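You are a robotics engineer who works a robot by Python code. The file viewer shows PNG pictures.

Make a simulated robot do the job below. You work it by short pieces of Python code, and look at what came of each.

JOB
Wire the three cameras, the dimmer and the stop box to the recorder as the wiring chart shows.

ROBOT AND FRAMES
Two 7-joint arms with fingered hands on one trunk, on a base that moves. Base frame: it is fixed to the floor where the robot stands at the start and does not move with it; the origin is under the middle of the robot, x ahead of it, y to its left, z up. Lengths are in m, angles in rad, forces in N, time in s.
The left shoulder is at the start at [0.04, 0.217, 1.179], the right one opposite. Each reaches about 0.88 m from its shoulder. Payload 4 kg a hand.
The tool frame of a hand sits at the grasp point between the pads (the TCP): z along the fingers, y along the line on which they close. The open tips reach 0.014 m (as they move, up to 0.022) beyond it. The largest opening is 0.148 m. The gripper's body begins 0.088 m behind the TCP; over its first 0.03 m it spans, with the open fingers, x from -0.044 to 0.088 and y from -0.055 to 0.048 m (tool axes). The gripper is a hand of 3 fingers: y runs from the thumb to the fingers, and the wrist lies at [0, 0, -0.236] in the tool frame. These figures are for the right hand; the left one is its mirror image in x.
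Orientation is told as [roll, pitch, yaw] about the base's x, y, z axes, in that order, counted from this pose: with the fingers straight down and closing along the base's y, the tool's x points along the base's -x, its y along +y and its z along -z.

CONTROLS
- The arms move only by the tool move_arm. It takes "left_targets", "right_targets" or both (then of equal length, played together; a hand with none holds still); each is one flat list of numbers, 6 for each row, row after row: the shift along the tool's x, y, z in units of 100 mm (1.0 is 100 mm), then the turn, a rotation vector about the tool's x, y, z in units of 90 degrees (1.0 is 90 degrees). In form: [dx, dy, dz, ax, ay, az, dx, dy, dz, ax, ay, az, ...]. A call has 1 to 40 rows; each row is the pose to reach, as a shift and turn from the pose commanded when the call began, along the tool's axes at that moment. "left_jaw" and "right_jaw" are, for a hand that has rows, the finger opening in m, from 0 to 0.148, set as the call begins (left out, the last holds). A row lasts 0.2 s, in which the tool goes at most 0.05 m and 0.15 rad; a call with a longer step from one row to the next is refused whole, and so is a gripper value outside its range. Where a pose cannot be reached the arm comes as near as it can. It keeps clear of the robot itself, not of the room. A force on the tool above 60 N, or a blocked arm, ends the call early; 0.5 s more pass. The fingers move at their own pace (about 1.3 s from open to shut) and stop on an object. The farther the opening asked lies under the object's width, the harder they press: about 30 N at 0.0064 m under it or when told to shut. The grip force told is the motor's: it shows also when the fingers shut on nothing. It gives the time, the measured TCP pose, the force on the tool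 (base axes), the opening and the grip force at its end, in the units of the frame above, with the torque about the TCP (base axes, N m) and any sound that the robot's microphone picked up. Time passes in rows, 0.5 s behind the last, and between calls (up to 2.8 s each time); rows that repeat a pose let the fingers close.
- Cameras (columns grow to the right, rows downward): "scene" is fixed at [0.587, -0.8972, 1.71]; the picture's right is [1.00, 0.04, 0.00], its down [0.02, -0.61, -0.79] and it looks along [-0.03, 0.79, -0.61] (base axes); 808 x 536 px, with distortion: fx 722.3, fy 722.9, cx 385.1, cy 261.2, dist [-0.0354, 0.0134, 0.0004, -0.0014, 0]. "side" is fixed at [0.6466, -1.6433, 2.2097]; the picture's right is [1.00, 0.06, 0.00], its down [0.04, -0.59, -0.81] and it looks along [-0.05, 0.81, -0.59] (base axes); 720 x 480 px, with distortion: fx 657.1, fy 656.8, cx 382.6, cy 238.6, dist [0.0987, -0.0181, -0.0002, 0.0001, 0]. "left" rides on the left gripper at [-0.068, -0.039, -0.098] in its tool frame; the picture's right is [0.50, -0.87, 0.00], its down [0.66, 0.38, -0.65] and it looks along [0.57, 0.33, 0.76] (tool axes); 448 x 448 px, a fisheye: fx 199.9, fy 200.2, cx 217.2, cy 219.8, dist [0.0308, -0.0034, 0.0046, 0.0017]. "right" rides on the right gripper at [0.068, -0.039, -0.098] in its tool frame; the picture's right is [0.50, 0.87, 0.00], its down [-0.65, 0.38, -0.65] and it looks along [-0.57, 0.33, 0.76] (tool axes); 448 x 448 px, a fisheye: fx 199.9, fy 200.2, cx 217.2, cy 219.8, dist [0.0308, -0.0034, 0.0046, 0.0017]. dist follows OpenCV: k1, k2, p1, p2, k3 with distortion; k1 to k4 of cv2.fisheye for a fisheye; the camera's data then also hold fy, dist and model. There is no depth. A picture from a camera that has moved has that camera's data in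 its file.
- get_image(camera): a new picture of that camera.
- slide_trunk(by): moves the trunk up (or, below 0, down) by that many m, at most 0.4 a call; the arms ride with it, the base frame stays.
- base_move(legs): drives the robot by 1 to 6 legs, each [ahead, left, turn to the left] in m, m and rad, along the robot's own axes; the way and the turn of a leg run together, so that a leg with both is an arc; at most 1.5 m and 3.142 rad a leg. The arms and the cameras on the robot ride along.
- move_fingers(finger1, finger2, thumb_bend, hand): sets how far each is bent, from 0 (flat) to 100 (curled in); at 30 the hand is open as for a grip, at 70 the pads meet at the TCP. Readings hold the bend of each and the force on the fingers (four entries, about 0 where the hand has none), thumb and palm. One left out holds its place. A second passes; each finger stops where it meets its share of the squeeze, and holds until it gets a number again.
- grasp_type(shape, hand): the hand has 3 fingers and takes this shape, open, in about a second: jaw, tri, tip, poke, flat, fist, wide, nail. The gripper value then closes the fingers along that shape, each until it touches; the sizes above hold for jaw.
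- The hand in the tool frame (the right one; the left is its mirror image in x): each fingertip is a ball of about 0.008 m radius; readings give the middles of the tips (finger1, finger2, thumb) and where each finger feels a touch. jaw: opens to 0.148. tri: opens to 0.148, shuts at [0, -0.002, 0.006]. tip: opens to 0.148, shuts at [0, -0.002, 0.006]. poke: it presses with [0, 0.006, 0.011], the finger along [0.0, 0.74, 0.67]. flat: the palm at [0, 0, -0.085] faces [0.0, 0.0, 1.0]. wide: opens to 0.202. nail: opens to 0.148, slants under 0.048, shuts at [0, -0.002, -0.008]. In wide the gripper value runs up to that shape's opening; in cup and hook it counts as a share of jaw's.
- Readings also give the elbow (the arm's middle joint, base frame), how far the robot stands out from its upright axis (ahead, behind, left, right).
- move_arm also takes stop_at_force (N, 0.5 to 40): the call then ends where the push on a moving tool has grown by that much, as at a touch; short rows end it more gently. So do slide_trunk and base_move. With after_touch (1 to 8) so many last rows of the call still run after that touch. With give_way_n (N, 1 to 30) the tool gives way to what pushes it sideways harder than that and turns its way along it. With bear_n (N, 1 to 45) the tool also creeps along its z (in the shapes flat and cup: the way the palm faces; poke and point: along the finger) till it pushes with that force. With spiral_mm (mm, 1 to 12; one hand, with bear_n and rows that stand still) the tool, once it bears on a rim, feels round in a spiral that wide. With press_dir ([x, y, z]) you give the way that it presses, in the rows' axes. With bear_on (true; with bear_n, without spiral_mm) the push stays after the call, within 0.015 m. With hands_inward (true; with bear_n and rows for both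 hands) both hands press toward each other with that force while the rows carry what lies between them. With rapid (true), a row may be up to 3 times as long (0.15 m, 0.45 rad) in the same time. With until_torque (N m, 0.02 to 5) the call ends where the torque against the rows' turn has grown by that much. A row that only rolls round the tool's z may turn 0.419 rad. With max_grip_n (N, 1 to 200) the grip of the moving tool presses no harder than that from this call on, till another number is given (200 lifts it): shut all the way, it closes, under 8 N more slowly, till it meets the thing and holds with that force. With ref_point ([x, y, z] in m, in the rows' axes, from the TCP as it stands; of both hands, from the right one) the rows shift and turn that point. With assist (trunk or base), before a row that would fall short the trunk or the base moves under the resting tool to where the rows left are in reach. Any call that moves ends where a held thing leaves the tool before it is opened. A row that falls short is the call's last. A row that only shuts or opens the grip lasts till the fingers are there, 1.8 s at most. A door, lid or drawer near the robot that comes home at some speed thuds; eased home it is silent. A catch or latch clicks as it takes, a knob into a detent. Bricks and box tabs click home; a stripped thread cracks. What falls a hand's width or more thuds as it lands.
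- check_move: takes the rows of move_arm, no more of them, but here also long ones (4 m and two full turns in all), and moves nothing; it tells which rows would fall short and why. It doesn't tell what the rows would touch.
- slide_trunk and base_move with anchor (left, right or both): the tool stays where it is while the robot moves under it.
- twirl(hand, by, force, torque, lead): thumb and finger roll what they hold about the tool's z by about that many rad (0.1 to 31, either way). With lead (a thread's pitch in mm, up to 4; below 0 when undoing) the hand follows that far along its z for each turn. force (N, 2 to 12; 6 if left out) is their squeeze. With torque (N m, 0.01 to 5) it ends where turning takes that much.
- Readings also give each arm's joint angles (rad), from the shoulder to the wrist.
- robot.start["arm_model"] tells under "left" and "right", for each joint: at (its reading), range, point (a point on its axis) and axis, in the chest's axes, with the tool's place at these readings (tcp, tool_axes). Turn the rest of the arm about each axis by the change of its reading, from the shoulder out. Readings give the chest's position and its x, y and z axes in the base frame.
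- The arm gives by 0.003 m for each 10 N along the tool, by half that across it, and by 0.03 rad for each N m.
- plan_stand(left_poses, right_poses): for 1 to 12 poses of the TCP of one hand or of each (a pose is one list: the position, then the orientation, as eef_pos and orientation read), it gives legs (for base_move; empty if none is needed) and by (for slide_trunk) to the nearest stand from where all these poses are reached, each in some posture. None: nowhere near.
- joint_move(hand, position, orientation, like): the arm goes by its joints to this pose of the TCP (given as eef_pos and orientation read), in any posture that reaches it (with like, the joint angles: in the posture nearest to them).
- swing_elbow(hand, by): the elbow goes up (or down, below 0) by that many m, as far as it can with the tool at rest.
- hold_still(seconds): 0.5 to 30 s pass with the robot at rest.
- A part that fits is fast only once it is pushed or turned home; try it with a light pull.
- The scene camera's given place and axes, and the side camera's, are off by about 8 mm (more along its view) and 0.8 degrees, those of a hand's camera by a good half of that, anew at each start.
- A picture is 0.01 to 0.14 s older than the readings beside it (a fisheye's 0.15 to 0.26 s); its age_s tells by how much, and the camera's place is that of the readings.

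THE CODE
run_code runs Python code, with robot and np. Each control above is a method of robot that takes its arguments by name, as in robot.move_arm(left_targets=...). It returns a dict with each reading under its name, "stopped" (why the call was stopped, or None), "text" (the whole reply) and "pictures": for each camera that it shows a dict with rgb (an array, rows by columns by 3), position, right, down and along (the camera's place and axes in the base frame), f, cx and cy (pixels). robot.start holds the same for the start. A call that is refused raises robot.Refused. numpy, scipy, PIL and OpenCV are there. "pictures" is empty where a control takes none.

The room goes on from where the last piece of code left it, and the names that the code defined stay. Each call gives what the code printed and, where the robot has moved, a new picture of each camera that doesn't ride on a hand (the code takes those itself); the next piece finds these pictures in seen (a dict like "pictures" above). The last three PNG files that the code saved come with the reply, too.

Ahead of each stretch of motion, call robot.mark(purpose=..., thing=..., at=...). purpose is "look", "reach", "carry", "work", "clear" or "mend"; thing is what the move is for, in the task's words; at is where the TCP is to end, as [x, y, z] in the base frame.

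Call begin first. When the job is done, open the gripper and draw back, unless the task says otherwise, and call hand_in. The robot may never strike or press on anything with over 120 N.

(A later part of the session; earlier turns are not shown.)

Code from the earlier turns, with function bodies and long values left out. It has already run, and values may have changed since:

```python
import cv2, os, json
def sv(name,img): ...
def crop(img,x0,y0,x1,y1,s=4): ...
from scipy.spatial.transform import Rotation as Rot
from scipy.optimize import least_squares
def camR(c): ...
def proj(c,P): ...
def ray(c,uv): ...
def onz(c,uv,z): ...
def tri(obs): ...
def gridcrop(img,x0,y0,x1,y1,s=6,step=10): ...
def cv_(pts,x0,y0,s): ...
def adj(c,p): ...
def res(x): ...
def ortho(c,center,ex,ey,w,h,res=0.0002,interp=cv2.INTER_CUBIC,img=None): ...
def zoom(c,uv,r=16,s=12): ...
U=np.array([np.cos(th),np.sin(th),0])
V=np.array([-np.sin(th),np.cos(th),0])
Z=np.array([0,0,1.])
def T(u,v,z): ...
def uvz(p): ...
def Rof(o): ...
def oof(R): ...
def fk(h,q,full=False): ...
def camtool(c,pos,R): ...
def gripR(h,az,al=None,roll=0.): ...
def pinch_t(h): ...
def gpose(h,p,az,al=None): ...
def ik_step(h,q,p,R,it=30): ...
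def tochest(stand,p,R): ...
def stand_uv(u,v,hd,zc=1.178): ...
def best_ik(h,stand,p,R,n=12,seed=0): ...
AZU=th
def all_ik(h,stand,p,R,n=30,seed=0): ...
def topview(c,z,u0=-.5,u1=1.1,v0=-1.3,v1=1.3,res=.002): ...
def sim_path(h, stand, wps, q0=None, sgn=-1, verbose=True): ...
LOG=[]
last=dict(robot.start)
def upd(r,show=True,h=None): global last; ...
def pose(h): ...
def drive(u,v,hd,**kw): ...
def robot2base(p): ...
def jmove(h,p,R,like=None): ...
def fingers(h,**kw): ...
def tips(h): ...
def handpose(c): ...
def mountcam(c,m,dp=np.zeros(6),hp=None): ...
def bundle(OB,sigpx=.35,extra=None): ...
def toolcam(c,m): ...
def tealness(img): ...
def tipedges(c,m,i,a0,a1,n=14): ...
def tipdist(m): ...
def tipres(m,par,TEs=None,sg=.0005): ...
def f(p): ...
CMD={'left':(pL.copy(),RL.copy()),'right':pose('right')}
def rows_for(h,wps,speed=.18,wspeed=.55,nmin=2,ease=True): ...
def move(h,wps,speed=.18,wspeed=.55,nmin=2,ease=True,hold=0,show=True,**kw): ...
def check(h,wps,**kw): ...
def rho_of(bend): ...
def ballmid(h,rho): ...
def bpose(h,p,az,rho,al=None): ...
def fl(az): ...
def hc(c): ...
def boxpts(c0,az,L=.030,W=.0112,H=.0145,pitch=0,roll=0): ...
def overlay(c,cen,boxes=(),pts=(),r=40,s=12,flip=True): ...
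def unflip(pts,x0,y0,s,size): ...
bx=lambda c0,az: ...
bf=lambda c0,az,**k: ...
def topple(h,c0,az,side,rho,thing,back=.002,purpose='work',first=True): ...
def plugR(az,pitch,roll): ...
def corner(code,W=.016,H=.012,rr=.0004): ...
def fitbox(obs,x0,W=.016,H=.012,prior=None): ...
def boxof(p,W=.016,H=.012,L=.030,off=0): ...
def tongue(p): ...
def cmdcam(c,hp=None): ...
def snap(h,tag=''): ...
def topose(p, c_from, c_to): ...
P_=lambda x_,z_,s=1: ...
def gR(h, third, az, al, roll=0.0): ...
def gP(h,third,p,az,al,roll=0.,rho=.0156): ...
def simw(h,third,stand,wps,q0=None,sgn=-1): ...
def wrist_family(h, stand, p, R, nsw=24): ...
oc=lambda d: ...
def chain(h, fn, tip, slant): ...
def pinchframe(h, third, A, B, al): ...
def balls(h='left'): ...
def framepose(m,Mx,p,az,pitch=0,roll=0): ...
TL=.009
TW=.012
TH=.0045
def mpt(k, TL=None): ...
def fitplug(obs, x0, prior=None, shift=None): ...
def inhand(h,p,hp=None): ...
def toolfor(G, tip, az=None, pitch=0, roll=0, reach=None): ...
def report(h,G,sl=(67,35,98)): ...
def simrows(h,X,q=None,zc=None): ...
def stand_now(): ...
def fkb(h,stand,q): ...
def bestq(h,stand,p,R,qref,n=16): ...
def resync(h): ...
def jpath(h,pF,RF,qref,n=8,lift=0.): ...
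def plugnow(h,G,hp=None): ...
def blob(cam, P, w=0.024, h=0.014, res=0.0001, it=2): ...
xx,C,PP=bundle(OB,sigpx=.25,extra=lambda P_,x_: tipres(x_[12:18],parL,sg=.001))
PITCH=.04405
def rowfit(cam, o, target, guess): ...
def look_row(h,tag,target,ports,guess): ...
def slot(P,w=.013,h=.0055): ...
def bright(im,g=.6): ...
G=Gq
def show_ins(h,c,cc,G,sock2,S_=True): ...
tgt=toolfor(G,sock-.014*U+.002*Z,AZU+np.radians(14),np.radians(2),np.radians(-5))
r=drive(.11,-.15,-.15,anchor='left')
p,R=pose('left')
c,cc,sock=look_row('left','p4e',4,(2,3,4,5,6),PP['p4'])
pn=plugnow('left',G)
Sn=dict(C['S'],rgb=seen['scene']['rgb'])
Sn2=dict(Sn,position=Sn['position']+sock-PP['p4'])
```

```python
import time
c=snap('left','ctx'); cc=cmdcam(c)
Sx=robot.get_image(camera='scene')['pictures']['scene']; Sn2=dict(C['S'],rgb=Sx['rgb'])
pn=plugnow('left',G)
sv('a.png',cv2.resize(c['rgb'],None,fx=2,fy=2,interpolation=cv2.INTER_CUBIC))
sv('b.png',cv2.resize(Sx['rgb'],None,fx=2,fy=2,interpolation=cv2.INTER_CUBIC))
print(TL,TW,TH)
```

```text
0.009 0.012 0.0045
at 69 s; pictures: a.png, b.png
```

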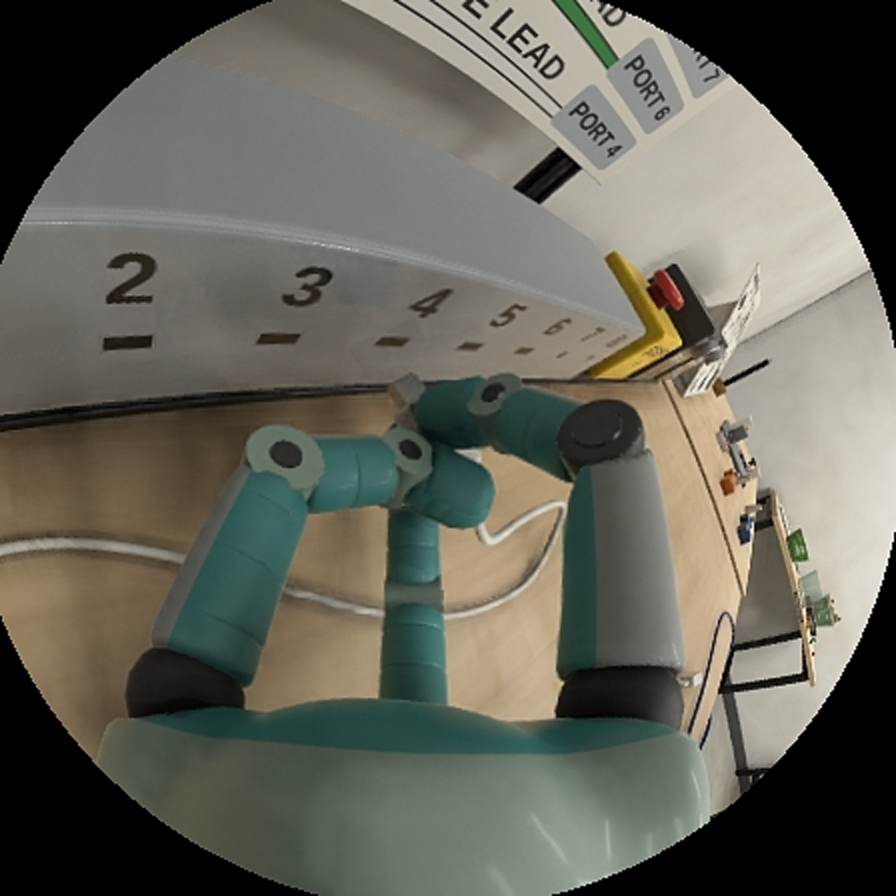

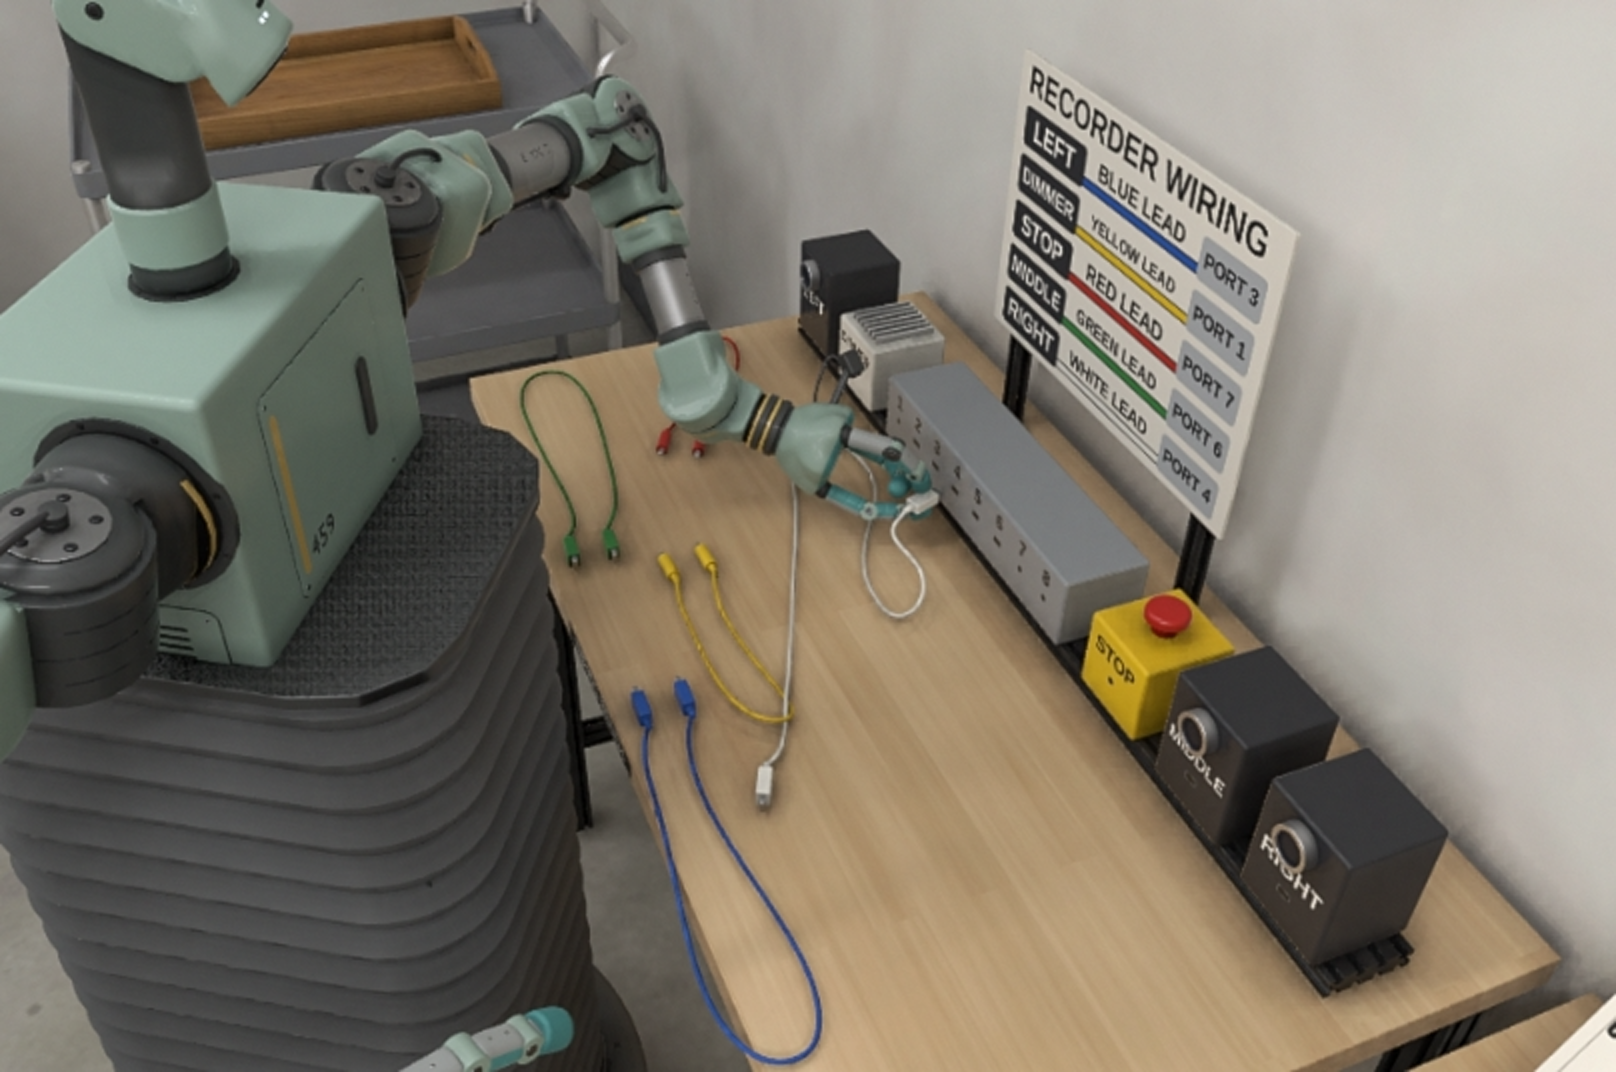

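```python
a1=bright(overlay(cc,pn[:3]+.004*U,[boxof(pn),tongue(pn),slot(sock)],r=32,s=14,flip=False)); a2=bright(overlay(cc,pn[:3]+.004*U,[],r=32,s=14,flip=False))
sv('a.png',np.hstack([a1,a2]))
b1=overlay(Sn2,pn[:3],[boxof(pn),tongue(pn),slot(sock)],r=24,s=18,flip=False); b2=overlay(Sn2,pn[:3],[],r=24,s=18,flip=False)
sv('b.png',np.hstack([b1,b2]))
report('left',G)
print(uvz(pn[:3]),np.degrees(pn[3:]-[AZU,0,0]))
```

```text
crop origin 184 180 scale 14 size 896 
crop origin 184 180 scale 14 size 896 
crop origin 437 225 scale 18 size 864 
crop origin 437 225 scale 18 size 864 
   thumb [[-12.0, 9.0, 15.0], [-19.0, 7.0, 35.0], [-35.0, 17.0, 62.0], [-61.0, 57.0, 70.0]]
   f2 [[-13.0, 4.0, -8.0], [-29.0, 16.0, -9.0], [-58.0, 33.0, -10.0], [-83.0, 70.0, 9.0]]
   f1 [[-33.0, 17.0, 17.0], [-17.0, 30.0, 13.0], [-6.0, 61.0, 15.0], [-29.0, 100.0, 31.0]]
   cam [-11.  97.  99.] palm [-66.  87.  42.] wrist [-143.  188.   92.] (fwd,left,up from the body front)
[ 0.7412 -0.0533  0.8331] [14.4086  2.6404 -4.6976]
at 69 s; pictures: a.png, b.png
```

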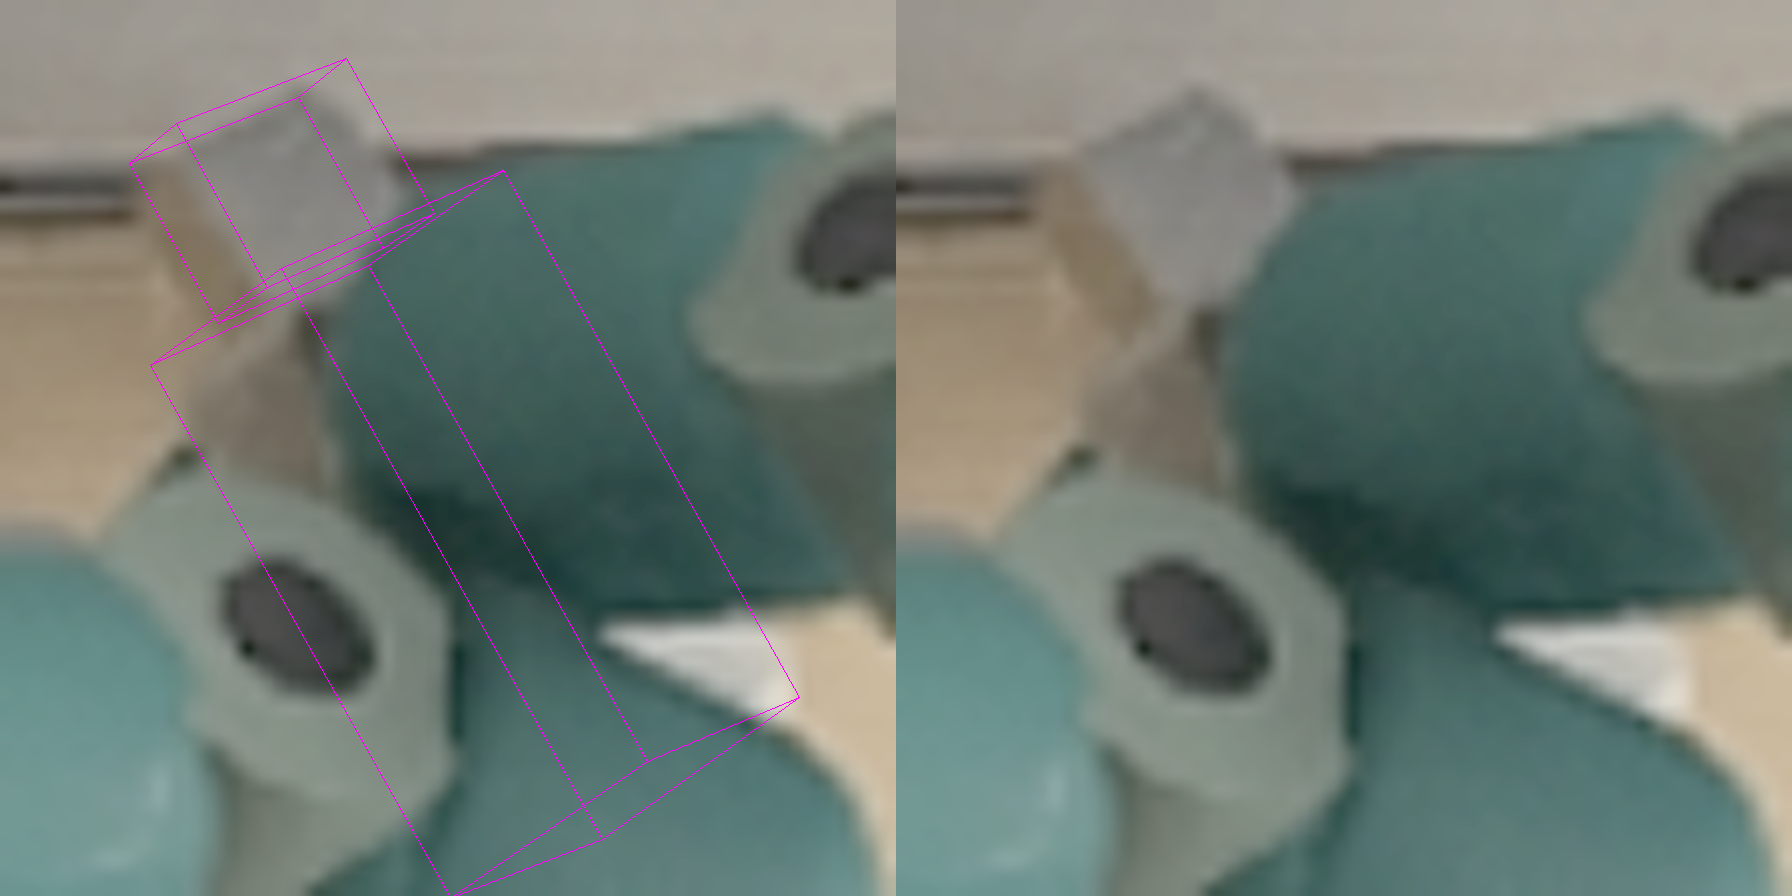

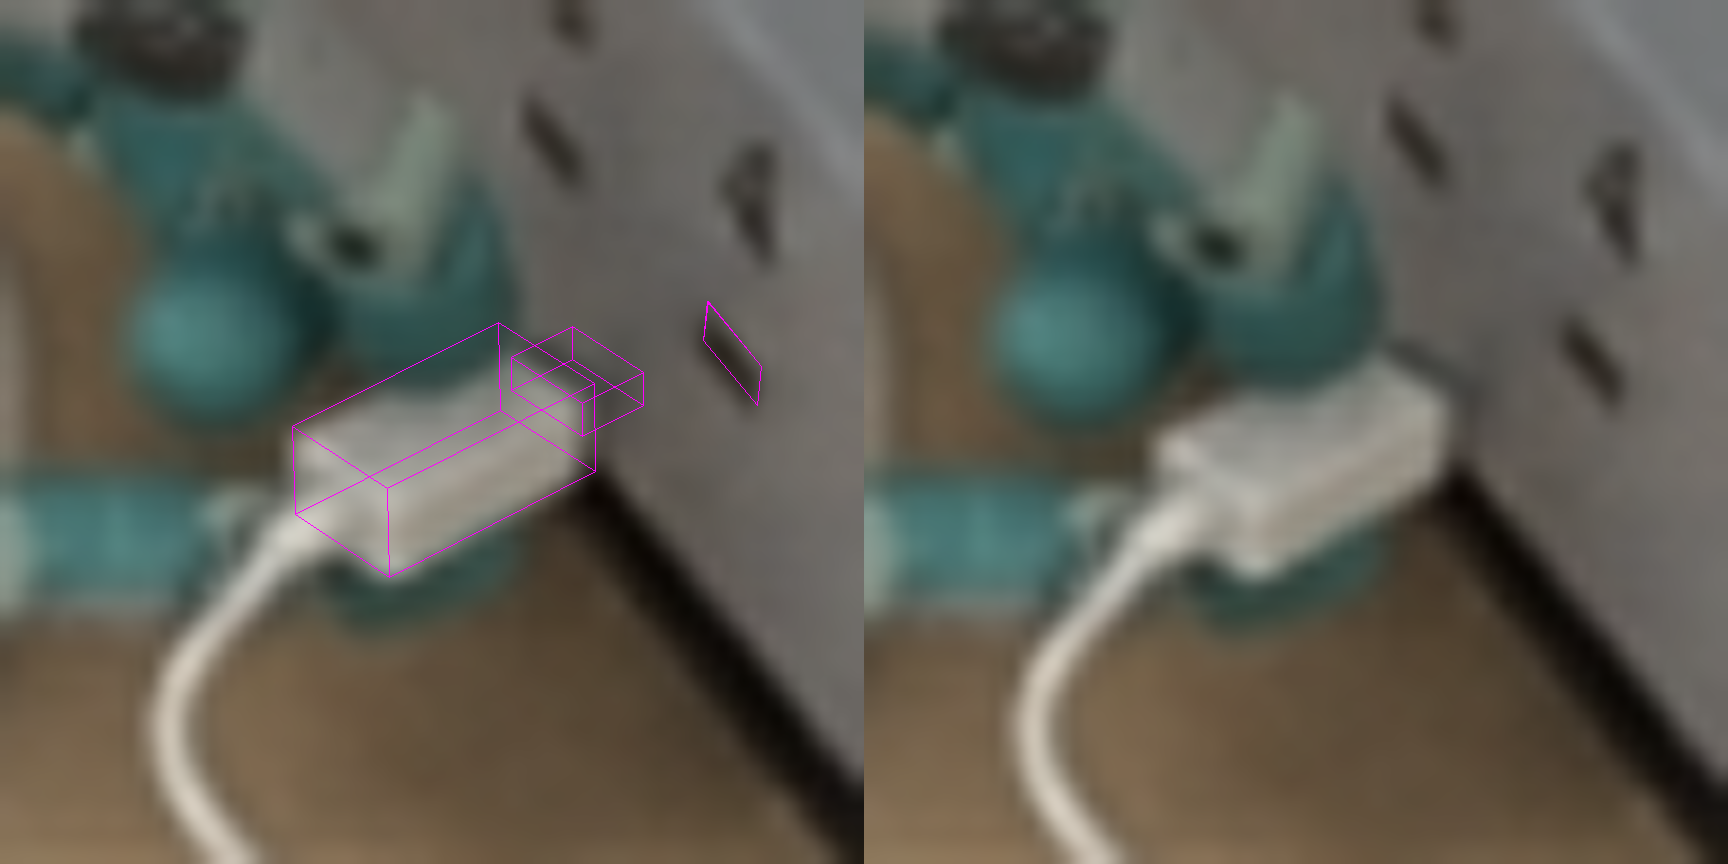

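```python
oh=cv_({'TLt':(1082-896,160),'TLb':(1035-896,190),'TRt':(1212-896,85),'fLb':(1072-896,400),'fLt':(1195-896,300)},184,180,14)
os_=cv_({'rLt':(1152-864,437),'rRt':(1245-864,492),'rRb':(1252-864,580),'fRt':(1450-864,405),'fRb':(1445-864,472)},437,225,18)
for TLv in (.009,.010):
    TL=TLv
    p_=fitplug([(cc,oh,.5),(Sn2,os_,.4)],pn,prior=np.r_[[.003]*3,[.1]*3])
TL=.009
p_=fitplug([(cc,oh,.5),(Sn2,os_,.4)],pn,prior=np.r_[[.003]*3,[.1]*3])
G2=inhand('left',p_)
tch=[np.array(t) for t in last['left_touch'][1:]]
print(last['left_touch'])
for t in tch: print(((t-G2[0])@G2[1]*1000).round(1))
report('left',G2)
a1=bright(overlay(cc,pn[:3]+.004*U,[boxof(p_),tongue(p_),slot(sock)],r=32,s=14,flip=False))
b1=overlay(Sn2,pn[:3],[boxof(p_),tongue(p_),slot(sock)],r=32,s=14,flip=False)
sv('a.png',np.hstack([a1,b1]))
```

```text
centre [ 0.7405 -0.0544  0.8329] az 17.0 pitch 0.6 roll -2.1 rms 0.64 sd [0.8 0.6 0.9] [1.  1.2 1.8] shift [-0.7  0.1  0.1]
centre [ 0.7402 -0.0551  0.8319] az 15.7 pitch 0.3 roll -2.4 rms 0.81 sd [0.8 0.6 0.9] [1.  1.1 1.8] shift [-0.6  0.8  1. ]
centre [ 0.7405 -0.0544  0.8329] az 17.0 pitch 0.6 roll -2.1 rms 0.64 sd [0.8 0.6 0.9] [1.  1.2 1.8] shift [-0.7  0.1  0.1]
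[None, [0.0089, 0.0051, 0.0072], [0.0051, -0.005, 0.0052]]
[ 3.5  5.9 -3.9]
[4.2 4.7 6.9]
   thumb [[-11.0, 10.0, 15.0], [-19.0, 10.0, 34.0], [-35.0, 21.0, 61.0], [-59.0, 63.0, 66.0]]
   f2 [[-11.0, 4.0, -8.0], [-27.0, 16.0, -10.0], [-55.0, 36.0, -13.0], [-79.0, 74.0, 4.0]]
   f1 [[-32.0, 20.0, 15.0], [-15.0, 31.0, 12.0], [-2.0, 62.0, 12.0], [-24.0, 103.0, 27.0]]
   cam [ -8. 102.  95.] palm [-62.  92.  37.] wrist [-135.  199.   79.] (fwd,left,up from the body front)
crop origin 184 180 scale 14 size 896 
crop origin 429 217 scale 14 size 896
at 69 s; pictures: a.png
```

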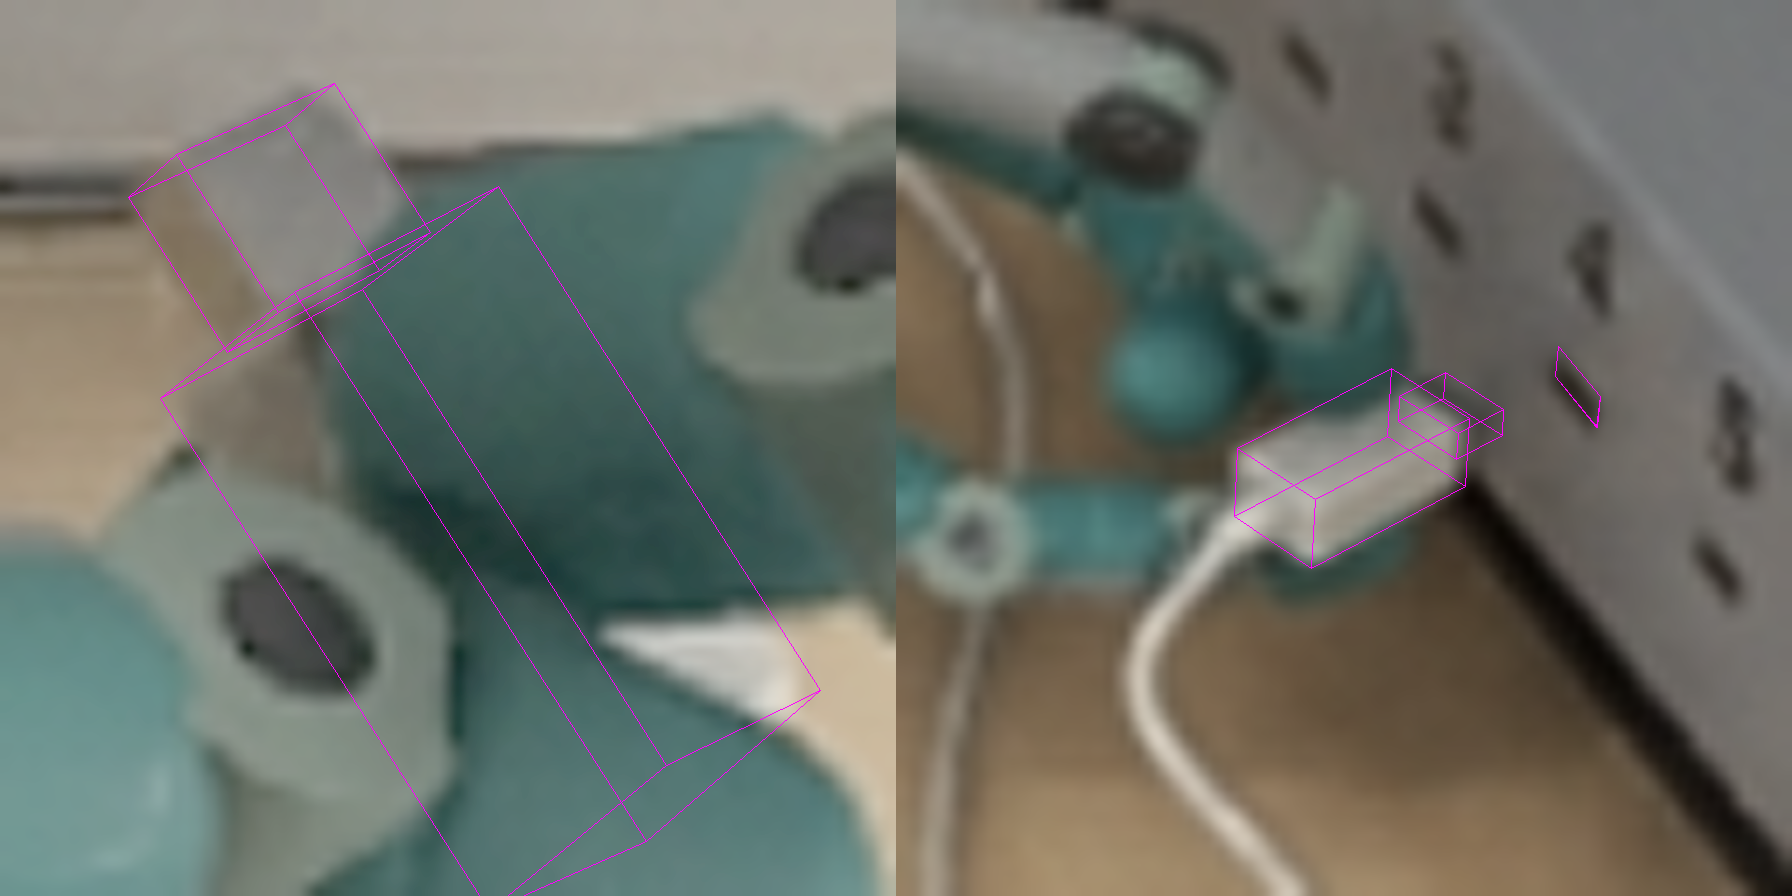

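```python
c,cc,sock_=look_row('left','row',4,[2,3,4,5,6],sock)
print('sock',uvz(sock),uvz(sock_))
def scene_tied(S,sock,target,ports):
    d=[]
    for k in ports:
        P=sock-(k-target)*PITCH*V; uv=blob(S,P,w=.028,h=.016,it=3)[0]; d.append(uv-proj(S,P)[0])
    d=np.array(d); print('scene px offsets',d.round(2).tolist()); m=d.mean(0)
    return dict(S,cx=S['cx']+m[0],cy=S['cy']+m[1])
St=scene_tied(Sn2,sock_,4,[3,4,5,6])
def touches(h,n,idx=(1,2)):
    L=[r[h+'_touch'] for r in LOG if h+'_touch' in r][-n:]
    return [np.mean([t[i] for t in L],0) for i in idx]
def fitplug2(h,obs,x0,tch=None,sgt=.0005,shift=.0003,prior=np.r_[[.004]*3,[.15]*3]):
    n=len(obs)-1; pt,Rt=CMD[h]
    def f(p):
        R=plugR(*p[3:6]); r=[]
        for i,(cam,o,sg) in enumerate(obs):
            d=p[3+3*i:6+3*i] if i else 0
            r.append(((proj(cam,[p[:3]+d+R@mpt(k) for k in o])-np.array(list(o.values())))/sg).ravel())
        r.append(p[6:]/shift); r.append((p[:6]-x0)/prior)
        if tch is not None: r.append([((pt+Rt@np.mean(tch,0))-p[:3])@R[:,2]/sgt])
        return np.concatenate(r)
    so=least_squares(f,np.r_[x0,np.zeros(3*n)],x_scale=[.001]*3+[.05]*3+[.001]*3*n); p=so.x
    sd=np.sqrt(np.diag(np.linalg.inv(so.jac.T@so.jac))); R=plugR(*p[3:6])
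    print('centre',uvz(p[:3]),'tip',uvz(p[:3]+R[:,0]*(.015+TL)),'az %.1f pitch %.1f roll %.1f'%tuple(np.degrees(p[3:6]-[AZU,0,0])),'rms %.2f'%np.sqrt(np.mean(so.fun**2)),'sd',(sd[:3]*1000).round(1),np.degrees(sd[3:6]).round(1),'shift',(p[6:]*1000).round(1))
    return p[:6]
tc=touches('left',6); print(tc)
pa=fitplug2('left',[(cc,oh,.5),(St,os_,.35)],p_)
pb=fitplug2('left',[(cc,oh,.5),(St,os_,.35)],p_,tc)
pc_=fitplug2('left',[(cc,oh,.5),(St,os_,.35)],p_,tc,sgt=.0001,shift=.003)
for p in (pa,pb,pc_):
    g=inhand('left',p); print([((t-g[0])@g[1]*1000).round(1) for t in tc])
```

```text
socket [ 0.7791 -0.0495  0.8336] dir [-0.0001 -0.0012] rms 0.49 sd mm [0.1  0.05 0.11]
sock [ 0.7791 -0.0495  0.8336] [ 0.7791 -0.0495  0.8336]
scene px offsets [[-0.11, 0.43], [-0.22, 0.49], [-0.25, 0.52], [-0.28, 0.44]]
[array([0.0089, 0.0053, 0.0079]), array([ 0.0049, -0.0049,  0.005 ])]
centre [ 0.7402 -0.0539  0.8337] tip [ 0.7632 -0.0468  0.8338] az 17.2 pitch 0.2 roll -2.4 rms 0.68 sd [0.3 0.3 0.4] [0.9 1.  1.7] shift [0.  0.  0.1]
centre [ 0.7402 -0.0538  0.8339] tip [ 0.7631 -0.0466  0.834 ] az 17.4 pitch 0.2 roll -2.0 rms 0.69 sd [0.3 0.3 0.3] [0.9 1.  1.6] shift [ 0.1 -0.  -0. ]
centre [ 0.7399 -0.0533  0.8342] tip [ 0.7629 -0.0462  0.8343] az 17.2 pitch 0.3 roll -2.0 rms 0.69 sd [0.4 0.4 0.2] [1.  1.1 1.7] shift [ 0.5 -0.5 -0.2]
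[array([ 4.1,  4.9, -5.1]), array([4.3, 4.4, 6.2])]
[array([ 4.1,  4.8, -5.3]), array([4.4, 4.3, 6. ])]
[array([ 4.2,  4.3, -5.6]), array([4.4, 3.9, 5.7])]
at 69 s; pictures: none, as the robot has not moved
```

```python
G=inhand('left',pb); sock=sock_
YAW=np.radians(10)
pt,Rt=toolfor(G,sock-.0045*U+.0007*V,az=AZU+YAW)
robot.mark(purpose='mend',thing='white lead plug at recorder port 4',at=[float(a) for a in pt])
r=move('left',[(pt,Rt)],speed=.02,wspeed=.2,hold=2); tips('left')
c,cc,sock2=look_row('left','pre',4,[2,3,4,5,6],sock)
pn=show_ins('left',c,cc,G,sock2)
Sx=robot.get_image(camera='scene')['pictures']['scene']; St=scene_tied(dict(C['S'],rgb=Sx['rgb']),sock,4,[5,6])
sv('b.png',np.hstack([overlay(St,pn[:3],[boxof(pn),tongue(pn),slot(sock)],r=24,s=18,flip=False),overlay(St,pn[:3],[],r=24,s=18,flip=False)]))
```

```text
t 70.9 left uvz [ 0.7574 -0.0397  0.8388] F [-0.2 -0.1 -1.5] w 0.0096 gf 5.6 q [ 1.14  1.39 -2.08  1.82  1.62  0.74  2.14]
  rows 6 err mm [ 2.2 -0.2  0.4] rot [ 0.001 -0.001 -0.002]
bend [88.0, 66.0, 65.0] rho [0.0166 0.0113 0.0087] z [-0.0227  0.0097 -0.0034] ff [0.0, 5.8, 0.0, 0.0, 5.6, 0.0] w 0.0096 gf 5.6 {'left_touch': [None, [0.0088, 0.005, 0.0081], [0.005, -0.0044, 0.0053]]}
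socket [ 0.7787 -0.0494  0.8334] dir [-0.002  -0.0014] rms 1.36 sd mm [0.07 0.05 0.11]
tip - socket mm [-4.15  0.62  0.13]
crop origin 187 178 scale 16 size 800 
crop origin 187 178 scale 16 size 800 
scene px offsets [[-0.23, 0.53], [-0.28, 0.43]]
crop origin 441 225 scale 18 size 864 
crop origin 441 225 scale 18 size 864
at 71 s; pictures: scene, side, a.png, b.png
```

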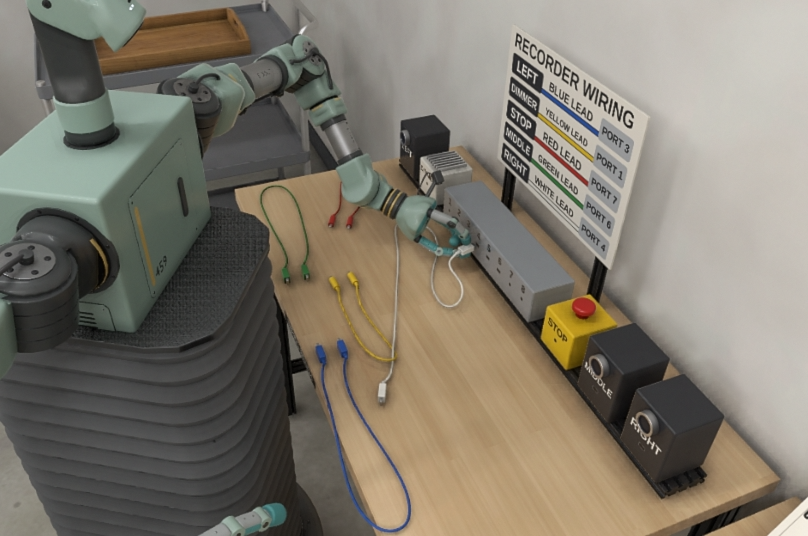

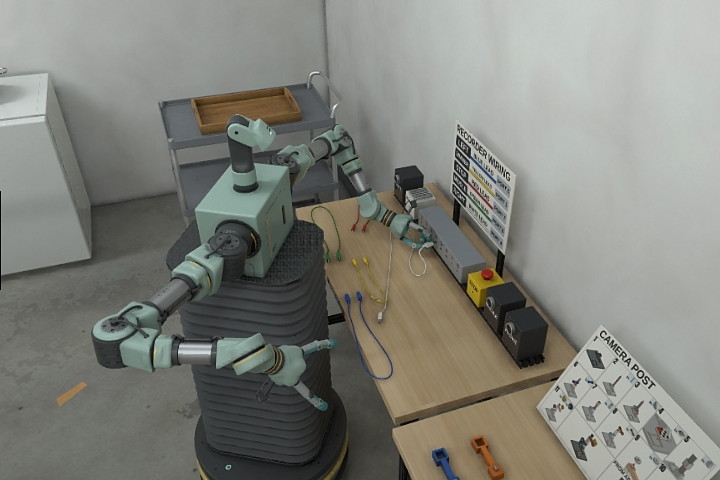

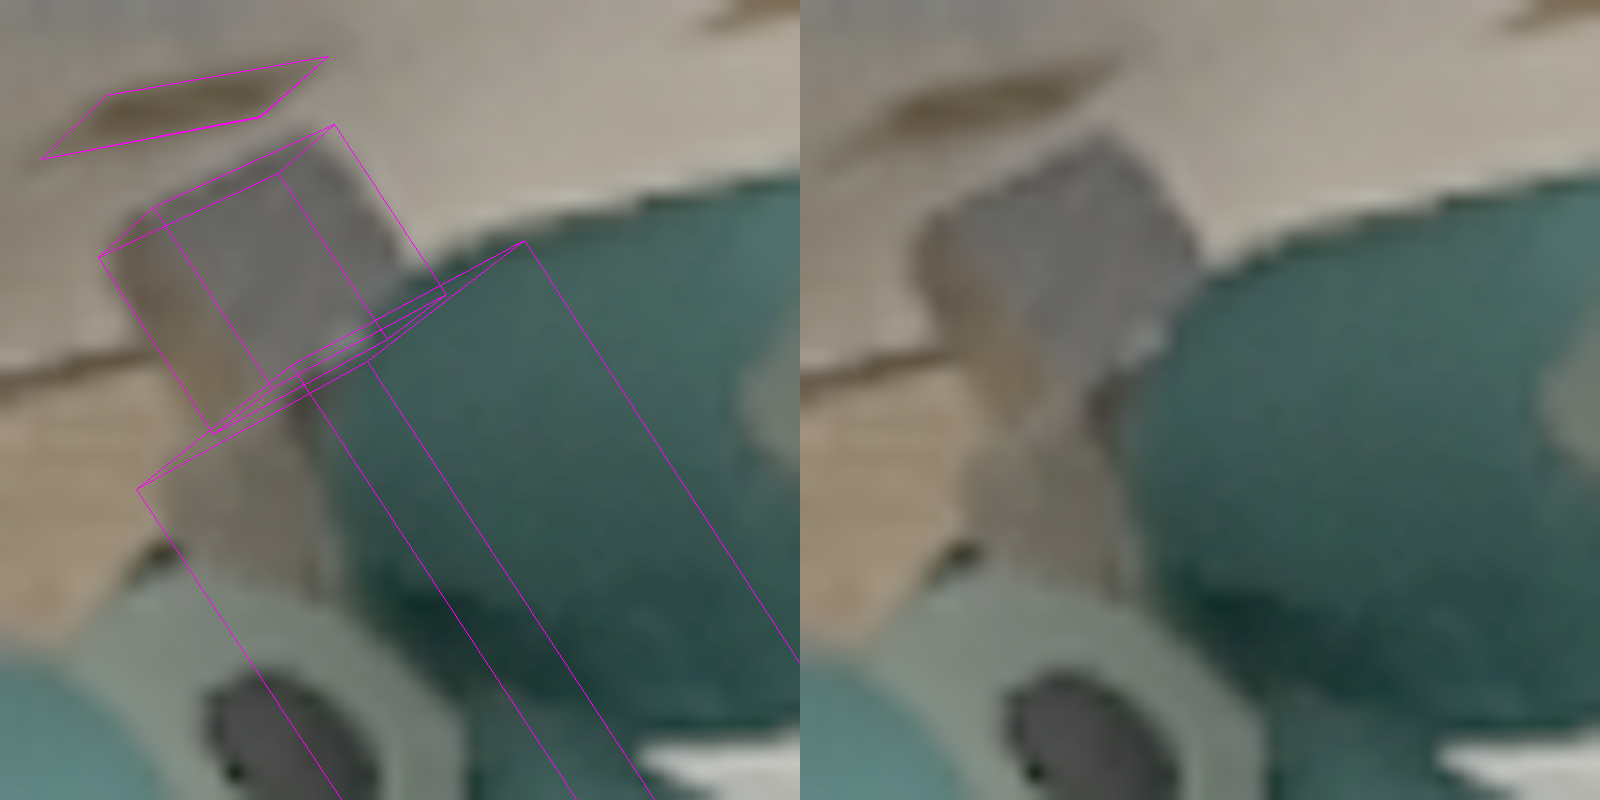

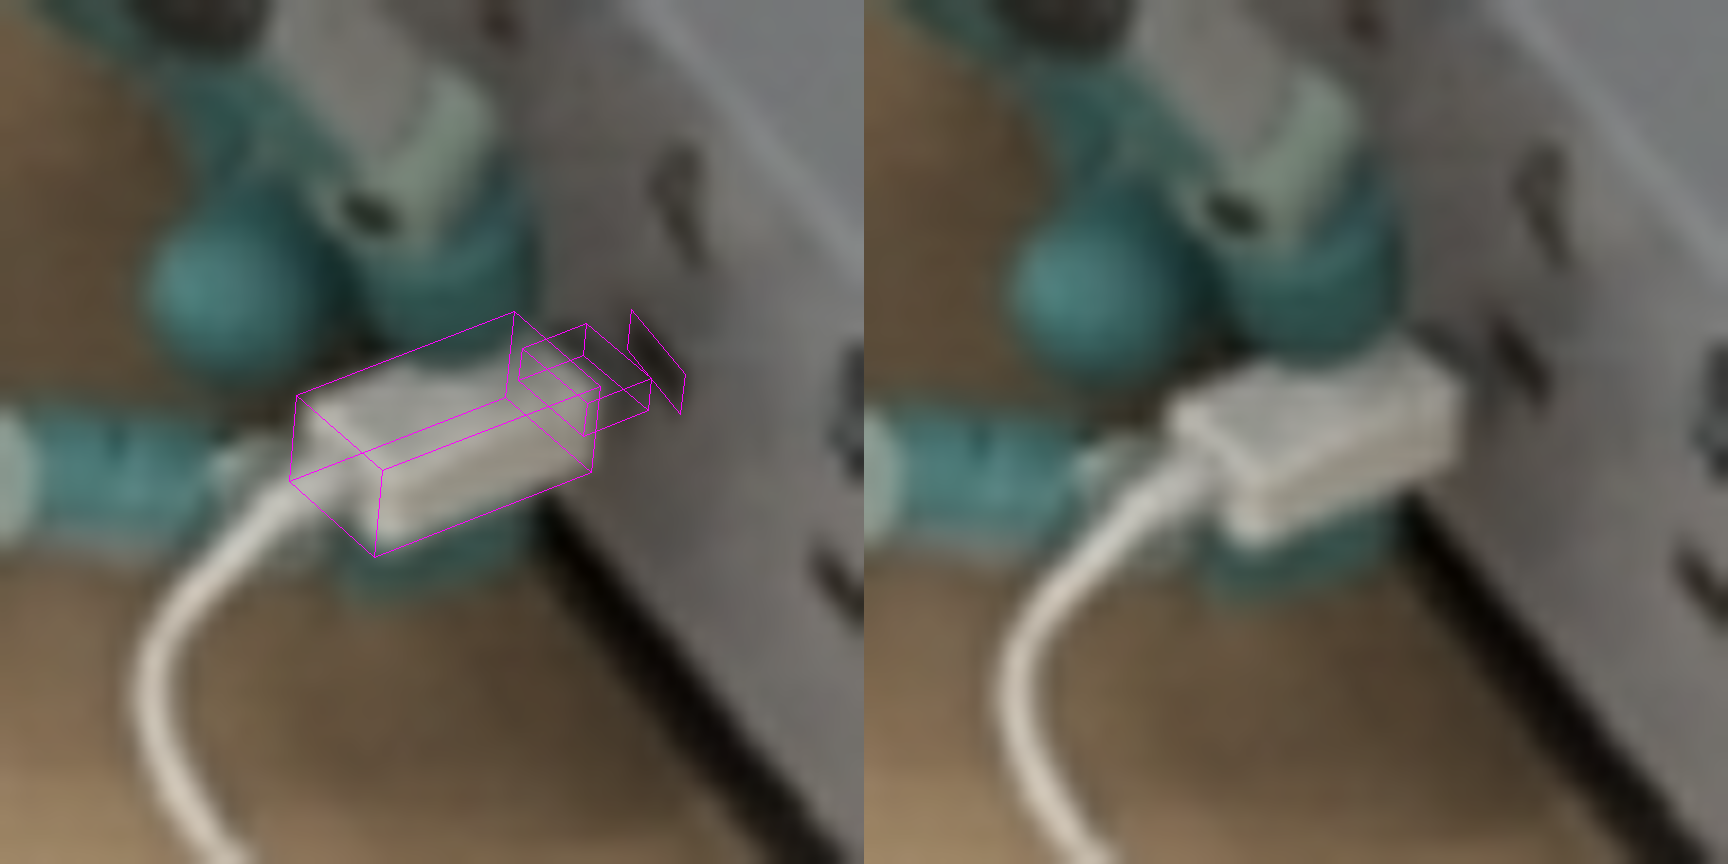

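```python
sock=sock2
p0,R0=CMD['left']; pt=p0+.0075*U
robot.mark(purpose='work',thing='white lead plug into recorder port 4',at=[float(a) for a in pt])
r=move('left',[(pt,R0)],speed=.004,ease=False,hold=2,stop_at_force=1.5); tips('left'); print(r['text'][:300])
def after(h,target,ports,guess,sp=(5,6)):
    global c,cc,pn,St
    c,cc,s2=look_row(h,'ins',target,ports,guess)
    pn=show_ins(h,c,cc,G,s2)
    Sx=robot.get_image(camera='scene')['pictures']['scene']; St=scene_tied(dict(C['S'],rgb=Sx['rgb']),s2,target,sp)
    sv('b.png',np.hstack([overlay(St,pn[:3],[boxof(pn),tongue(pn),slot(s2)],r=24,s=18,flip=False),overlay(St,pn[:3],[],r=24,s=18,flip=False)]))
    return s2
sock2=after('left',4,[2,3,5],sock)
```

```text
t 73.6 left uvz [ 0.7617 -0.0395  0.8395] F [ 0.1  0.2 -0.3] w 0.0096 gf 5.0 q [ 1.14  1.38 -2.07  1.8   1.61  0.74  2.16]
STOPPED: stopped in row 11 (left hand): the force on the tool changed by as much as was asked; the commanded pose now lies on the row's line, as far along as the tool got
  rows 12 err mm [-1.   0.1  1.1] rot [-0.    -0.001 -0.002]
bend [88.0, 66.0, 65.0] rho [0.0166 0.0113 0.0087] z [-0.0227  0.0097 -0.0034] ff [0.0, 5.8, 0.1, 0.0, 5.8, 0.0] w 0.0096 gf 5.0 {'left_touch': [None, [0.0097, 0.0051, 0.0074], [0.0051, -0.0056, 0.0052]]}
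clock: 73.6
left_eef_pos: [0.714, 0.2683, 0.8395]
left_orientation: [-1.242, -0.355, 1.059]
left_contact_force: [0.0, 0.2, -0.3]
left_torque: [0.03, 0.02, -0.03]
left_grip_width: 0.0096
left_gripper_force: 5.0
left_shape: fingers
left_bend: [88.0, 66.0, 65.0]
left_finger forces: [0.0, 5.8, 0.1, 0.0,
socket [ 0.7802 -0.049   0.8352] dir [-0.0007 -0.0001] rms 0.34 sd mm [0.08 0.05 0.13]
tip - socket mm [ 0.93  0.18 -0.55]
crop origin 187 178 scale 16 size 800 
crop origin 187 178 scale 16 size 800 
scene px offsets [[-0.65, 1.52], [-0.75, 1.38]]
crop origin 444 224 scale 18 size 864 
crop origin 444 224 scale 18 size 864
at 74 s; pictures: scene, side, a.png, b.png
```

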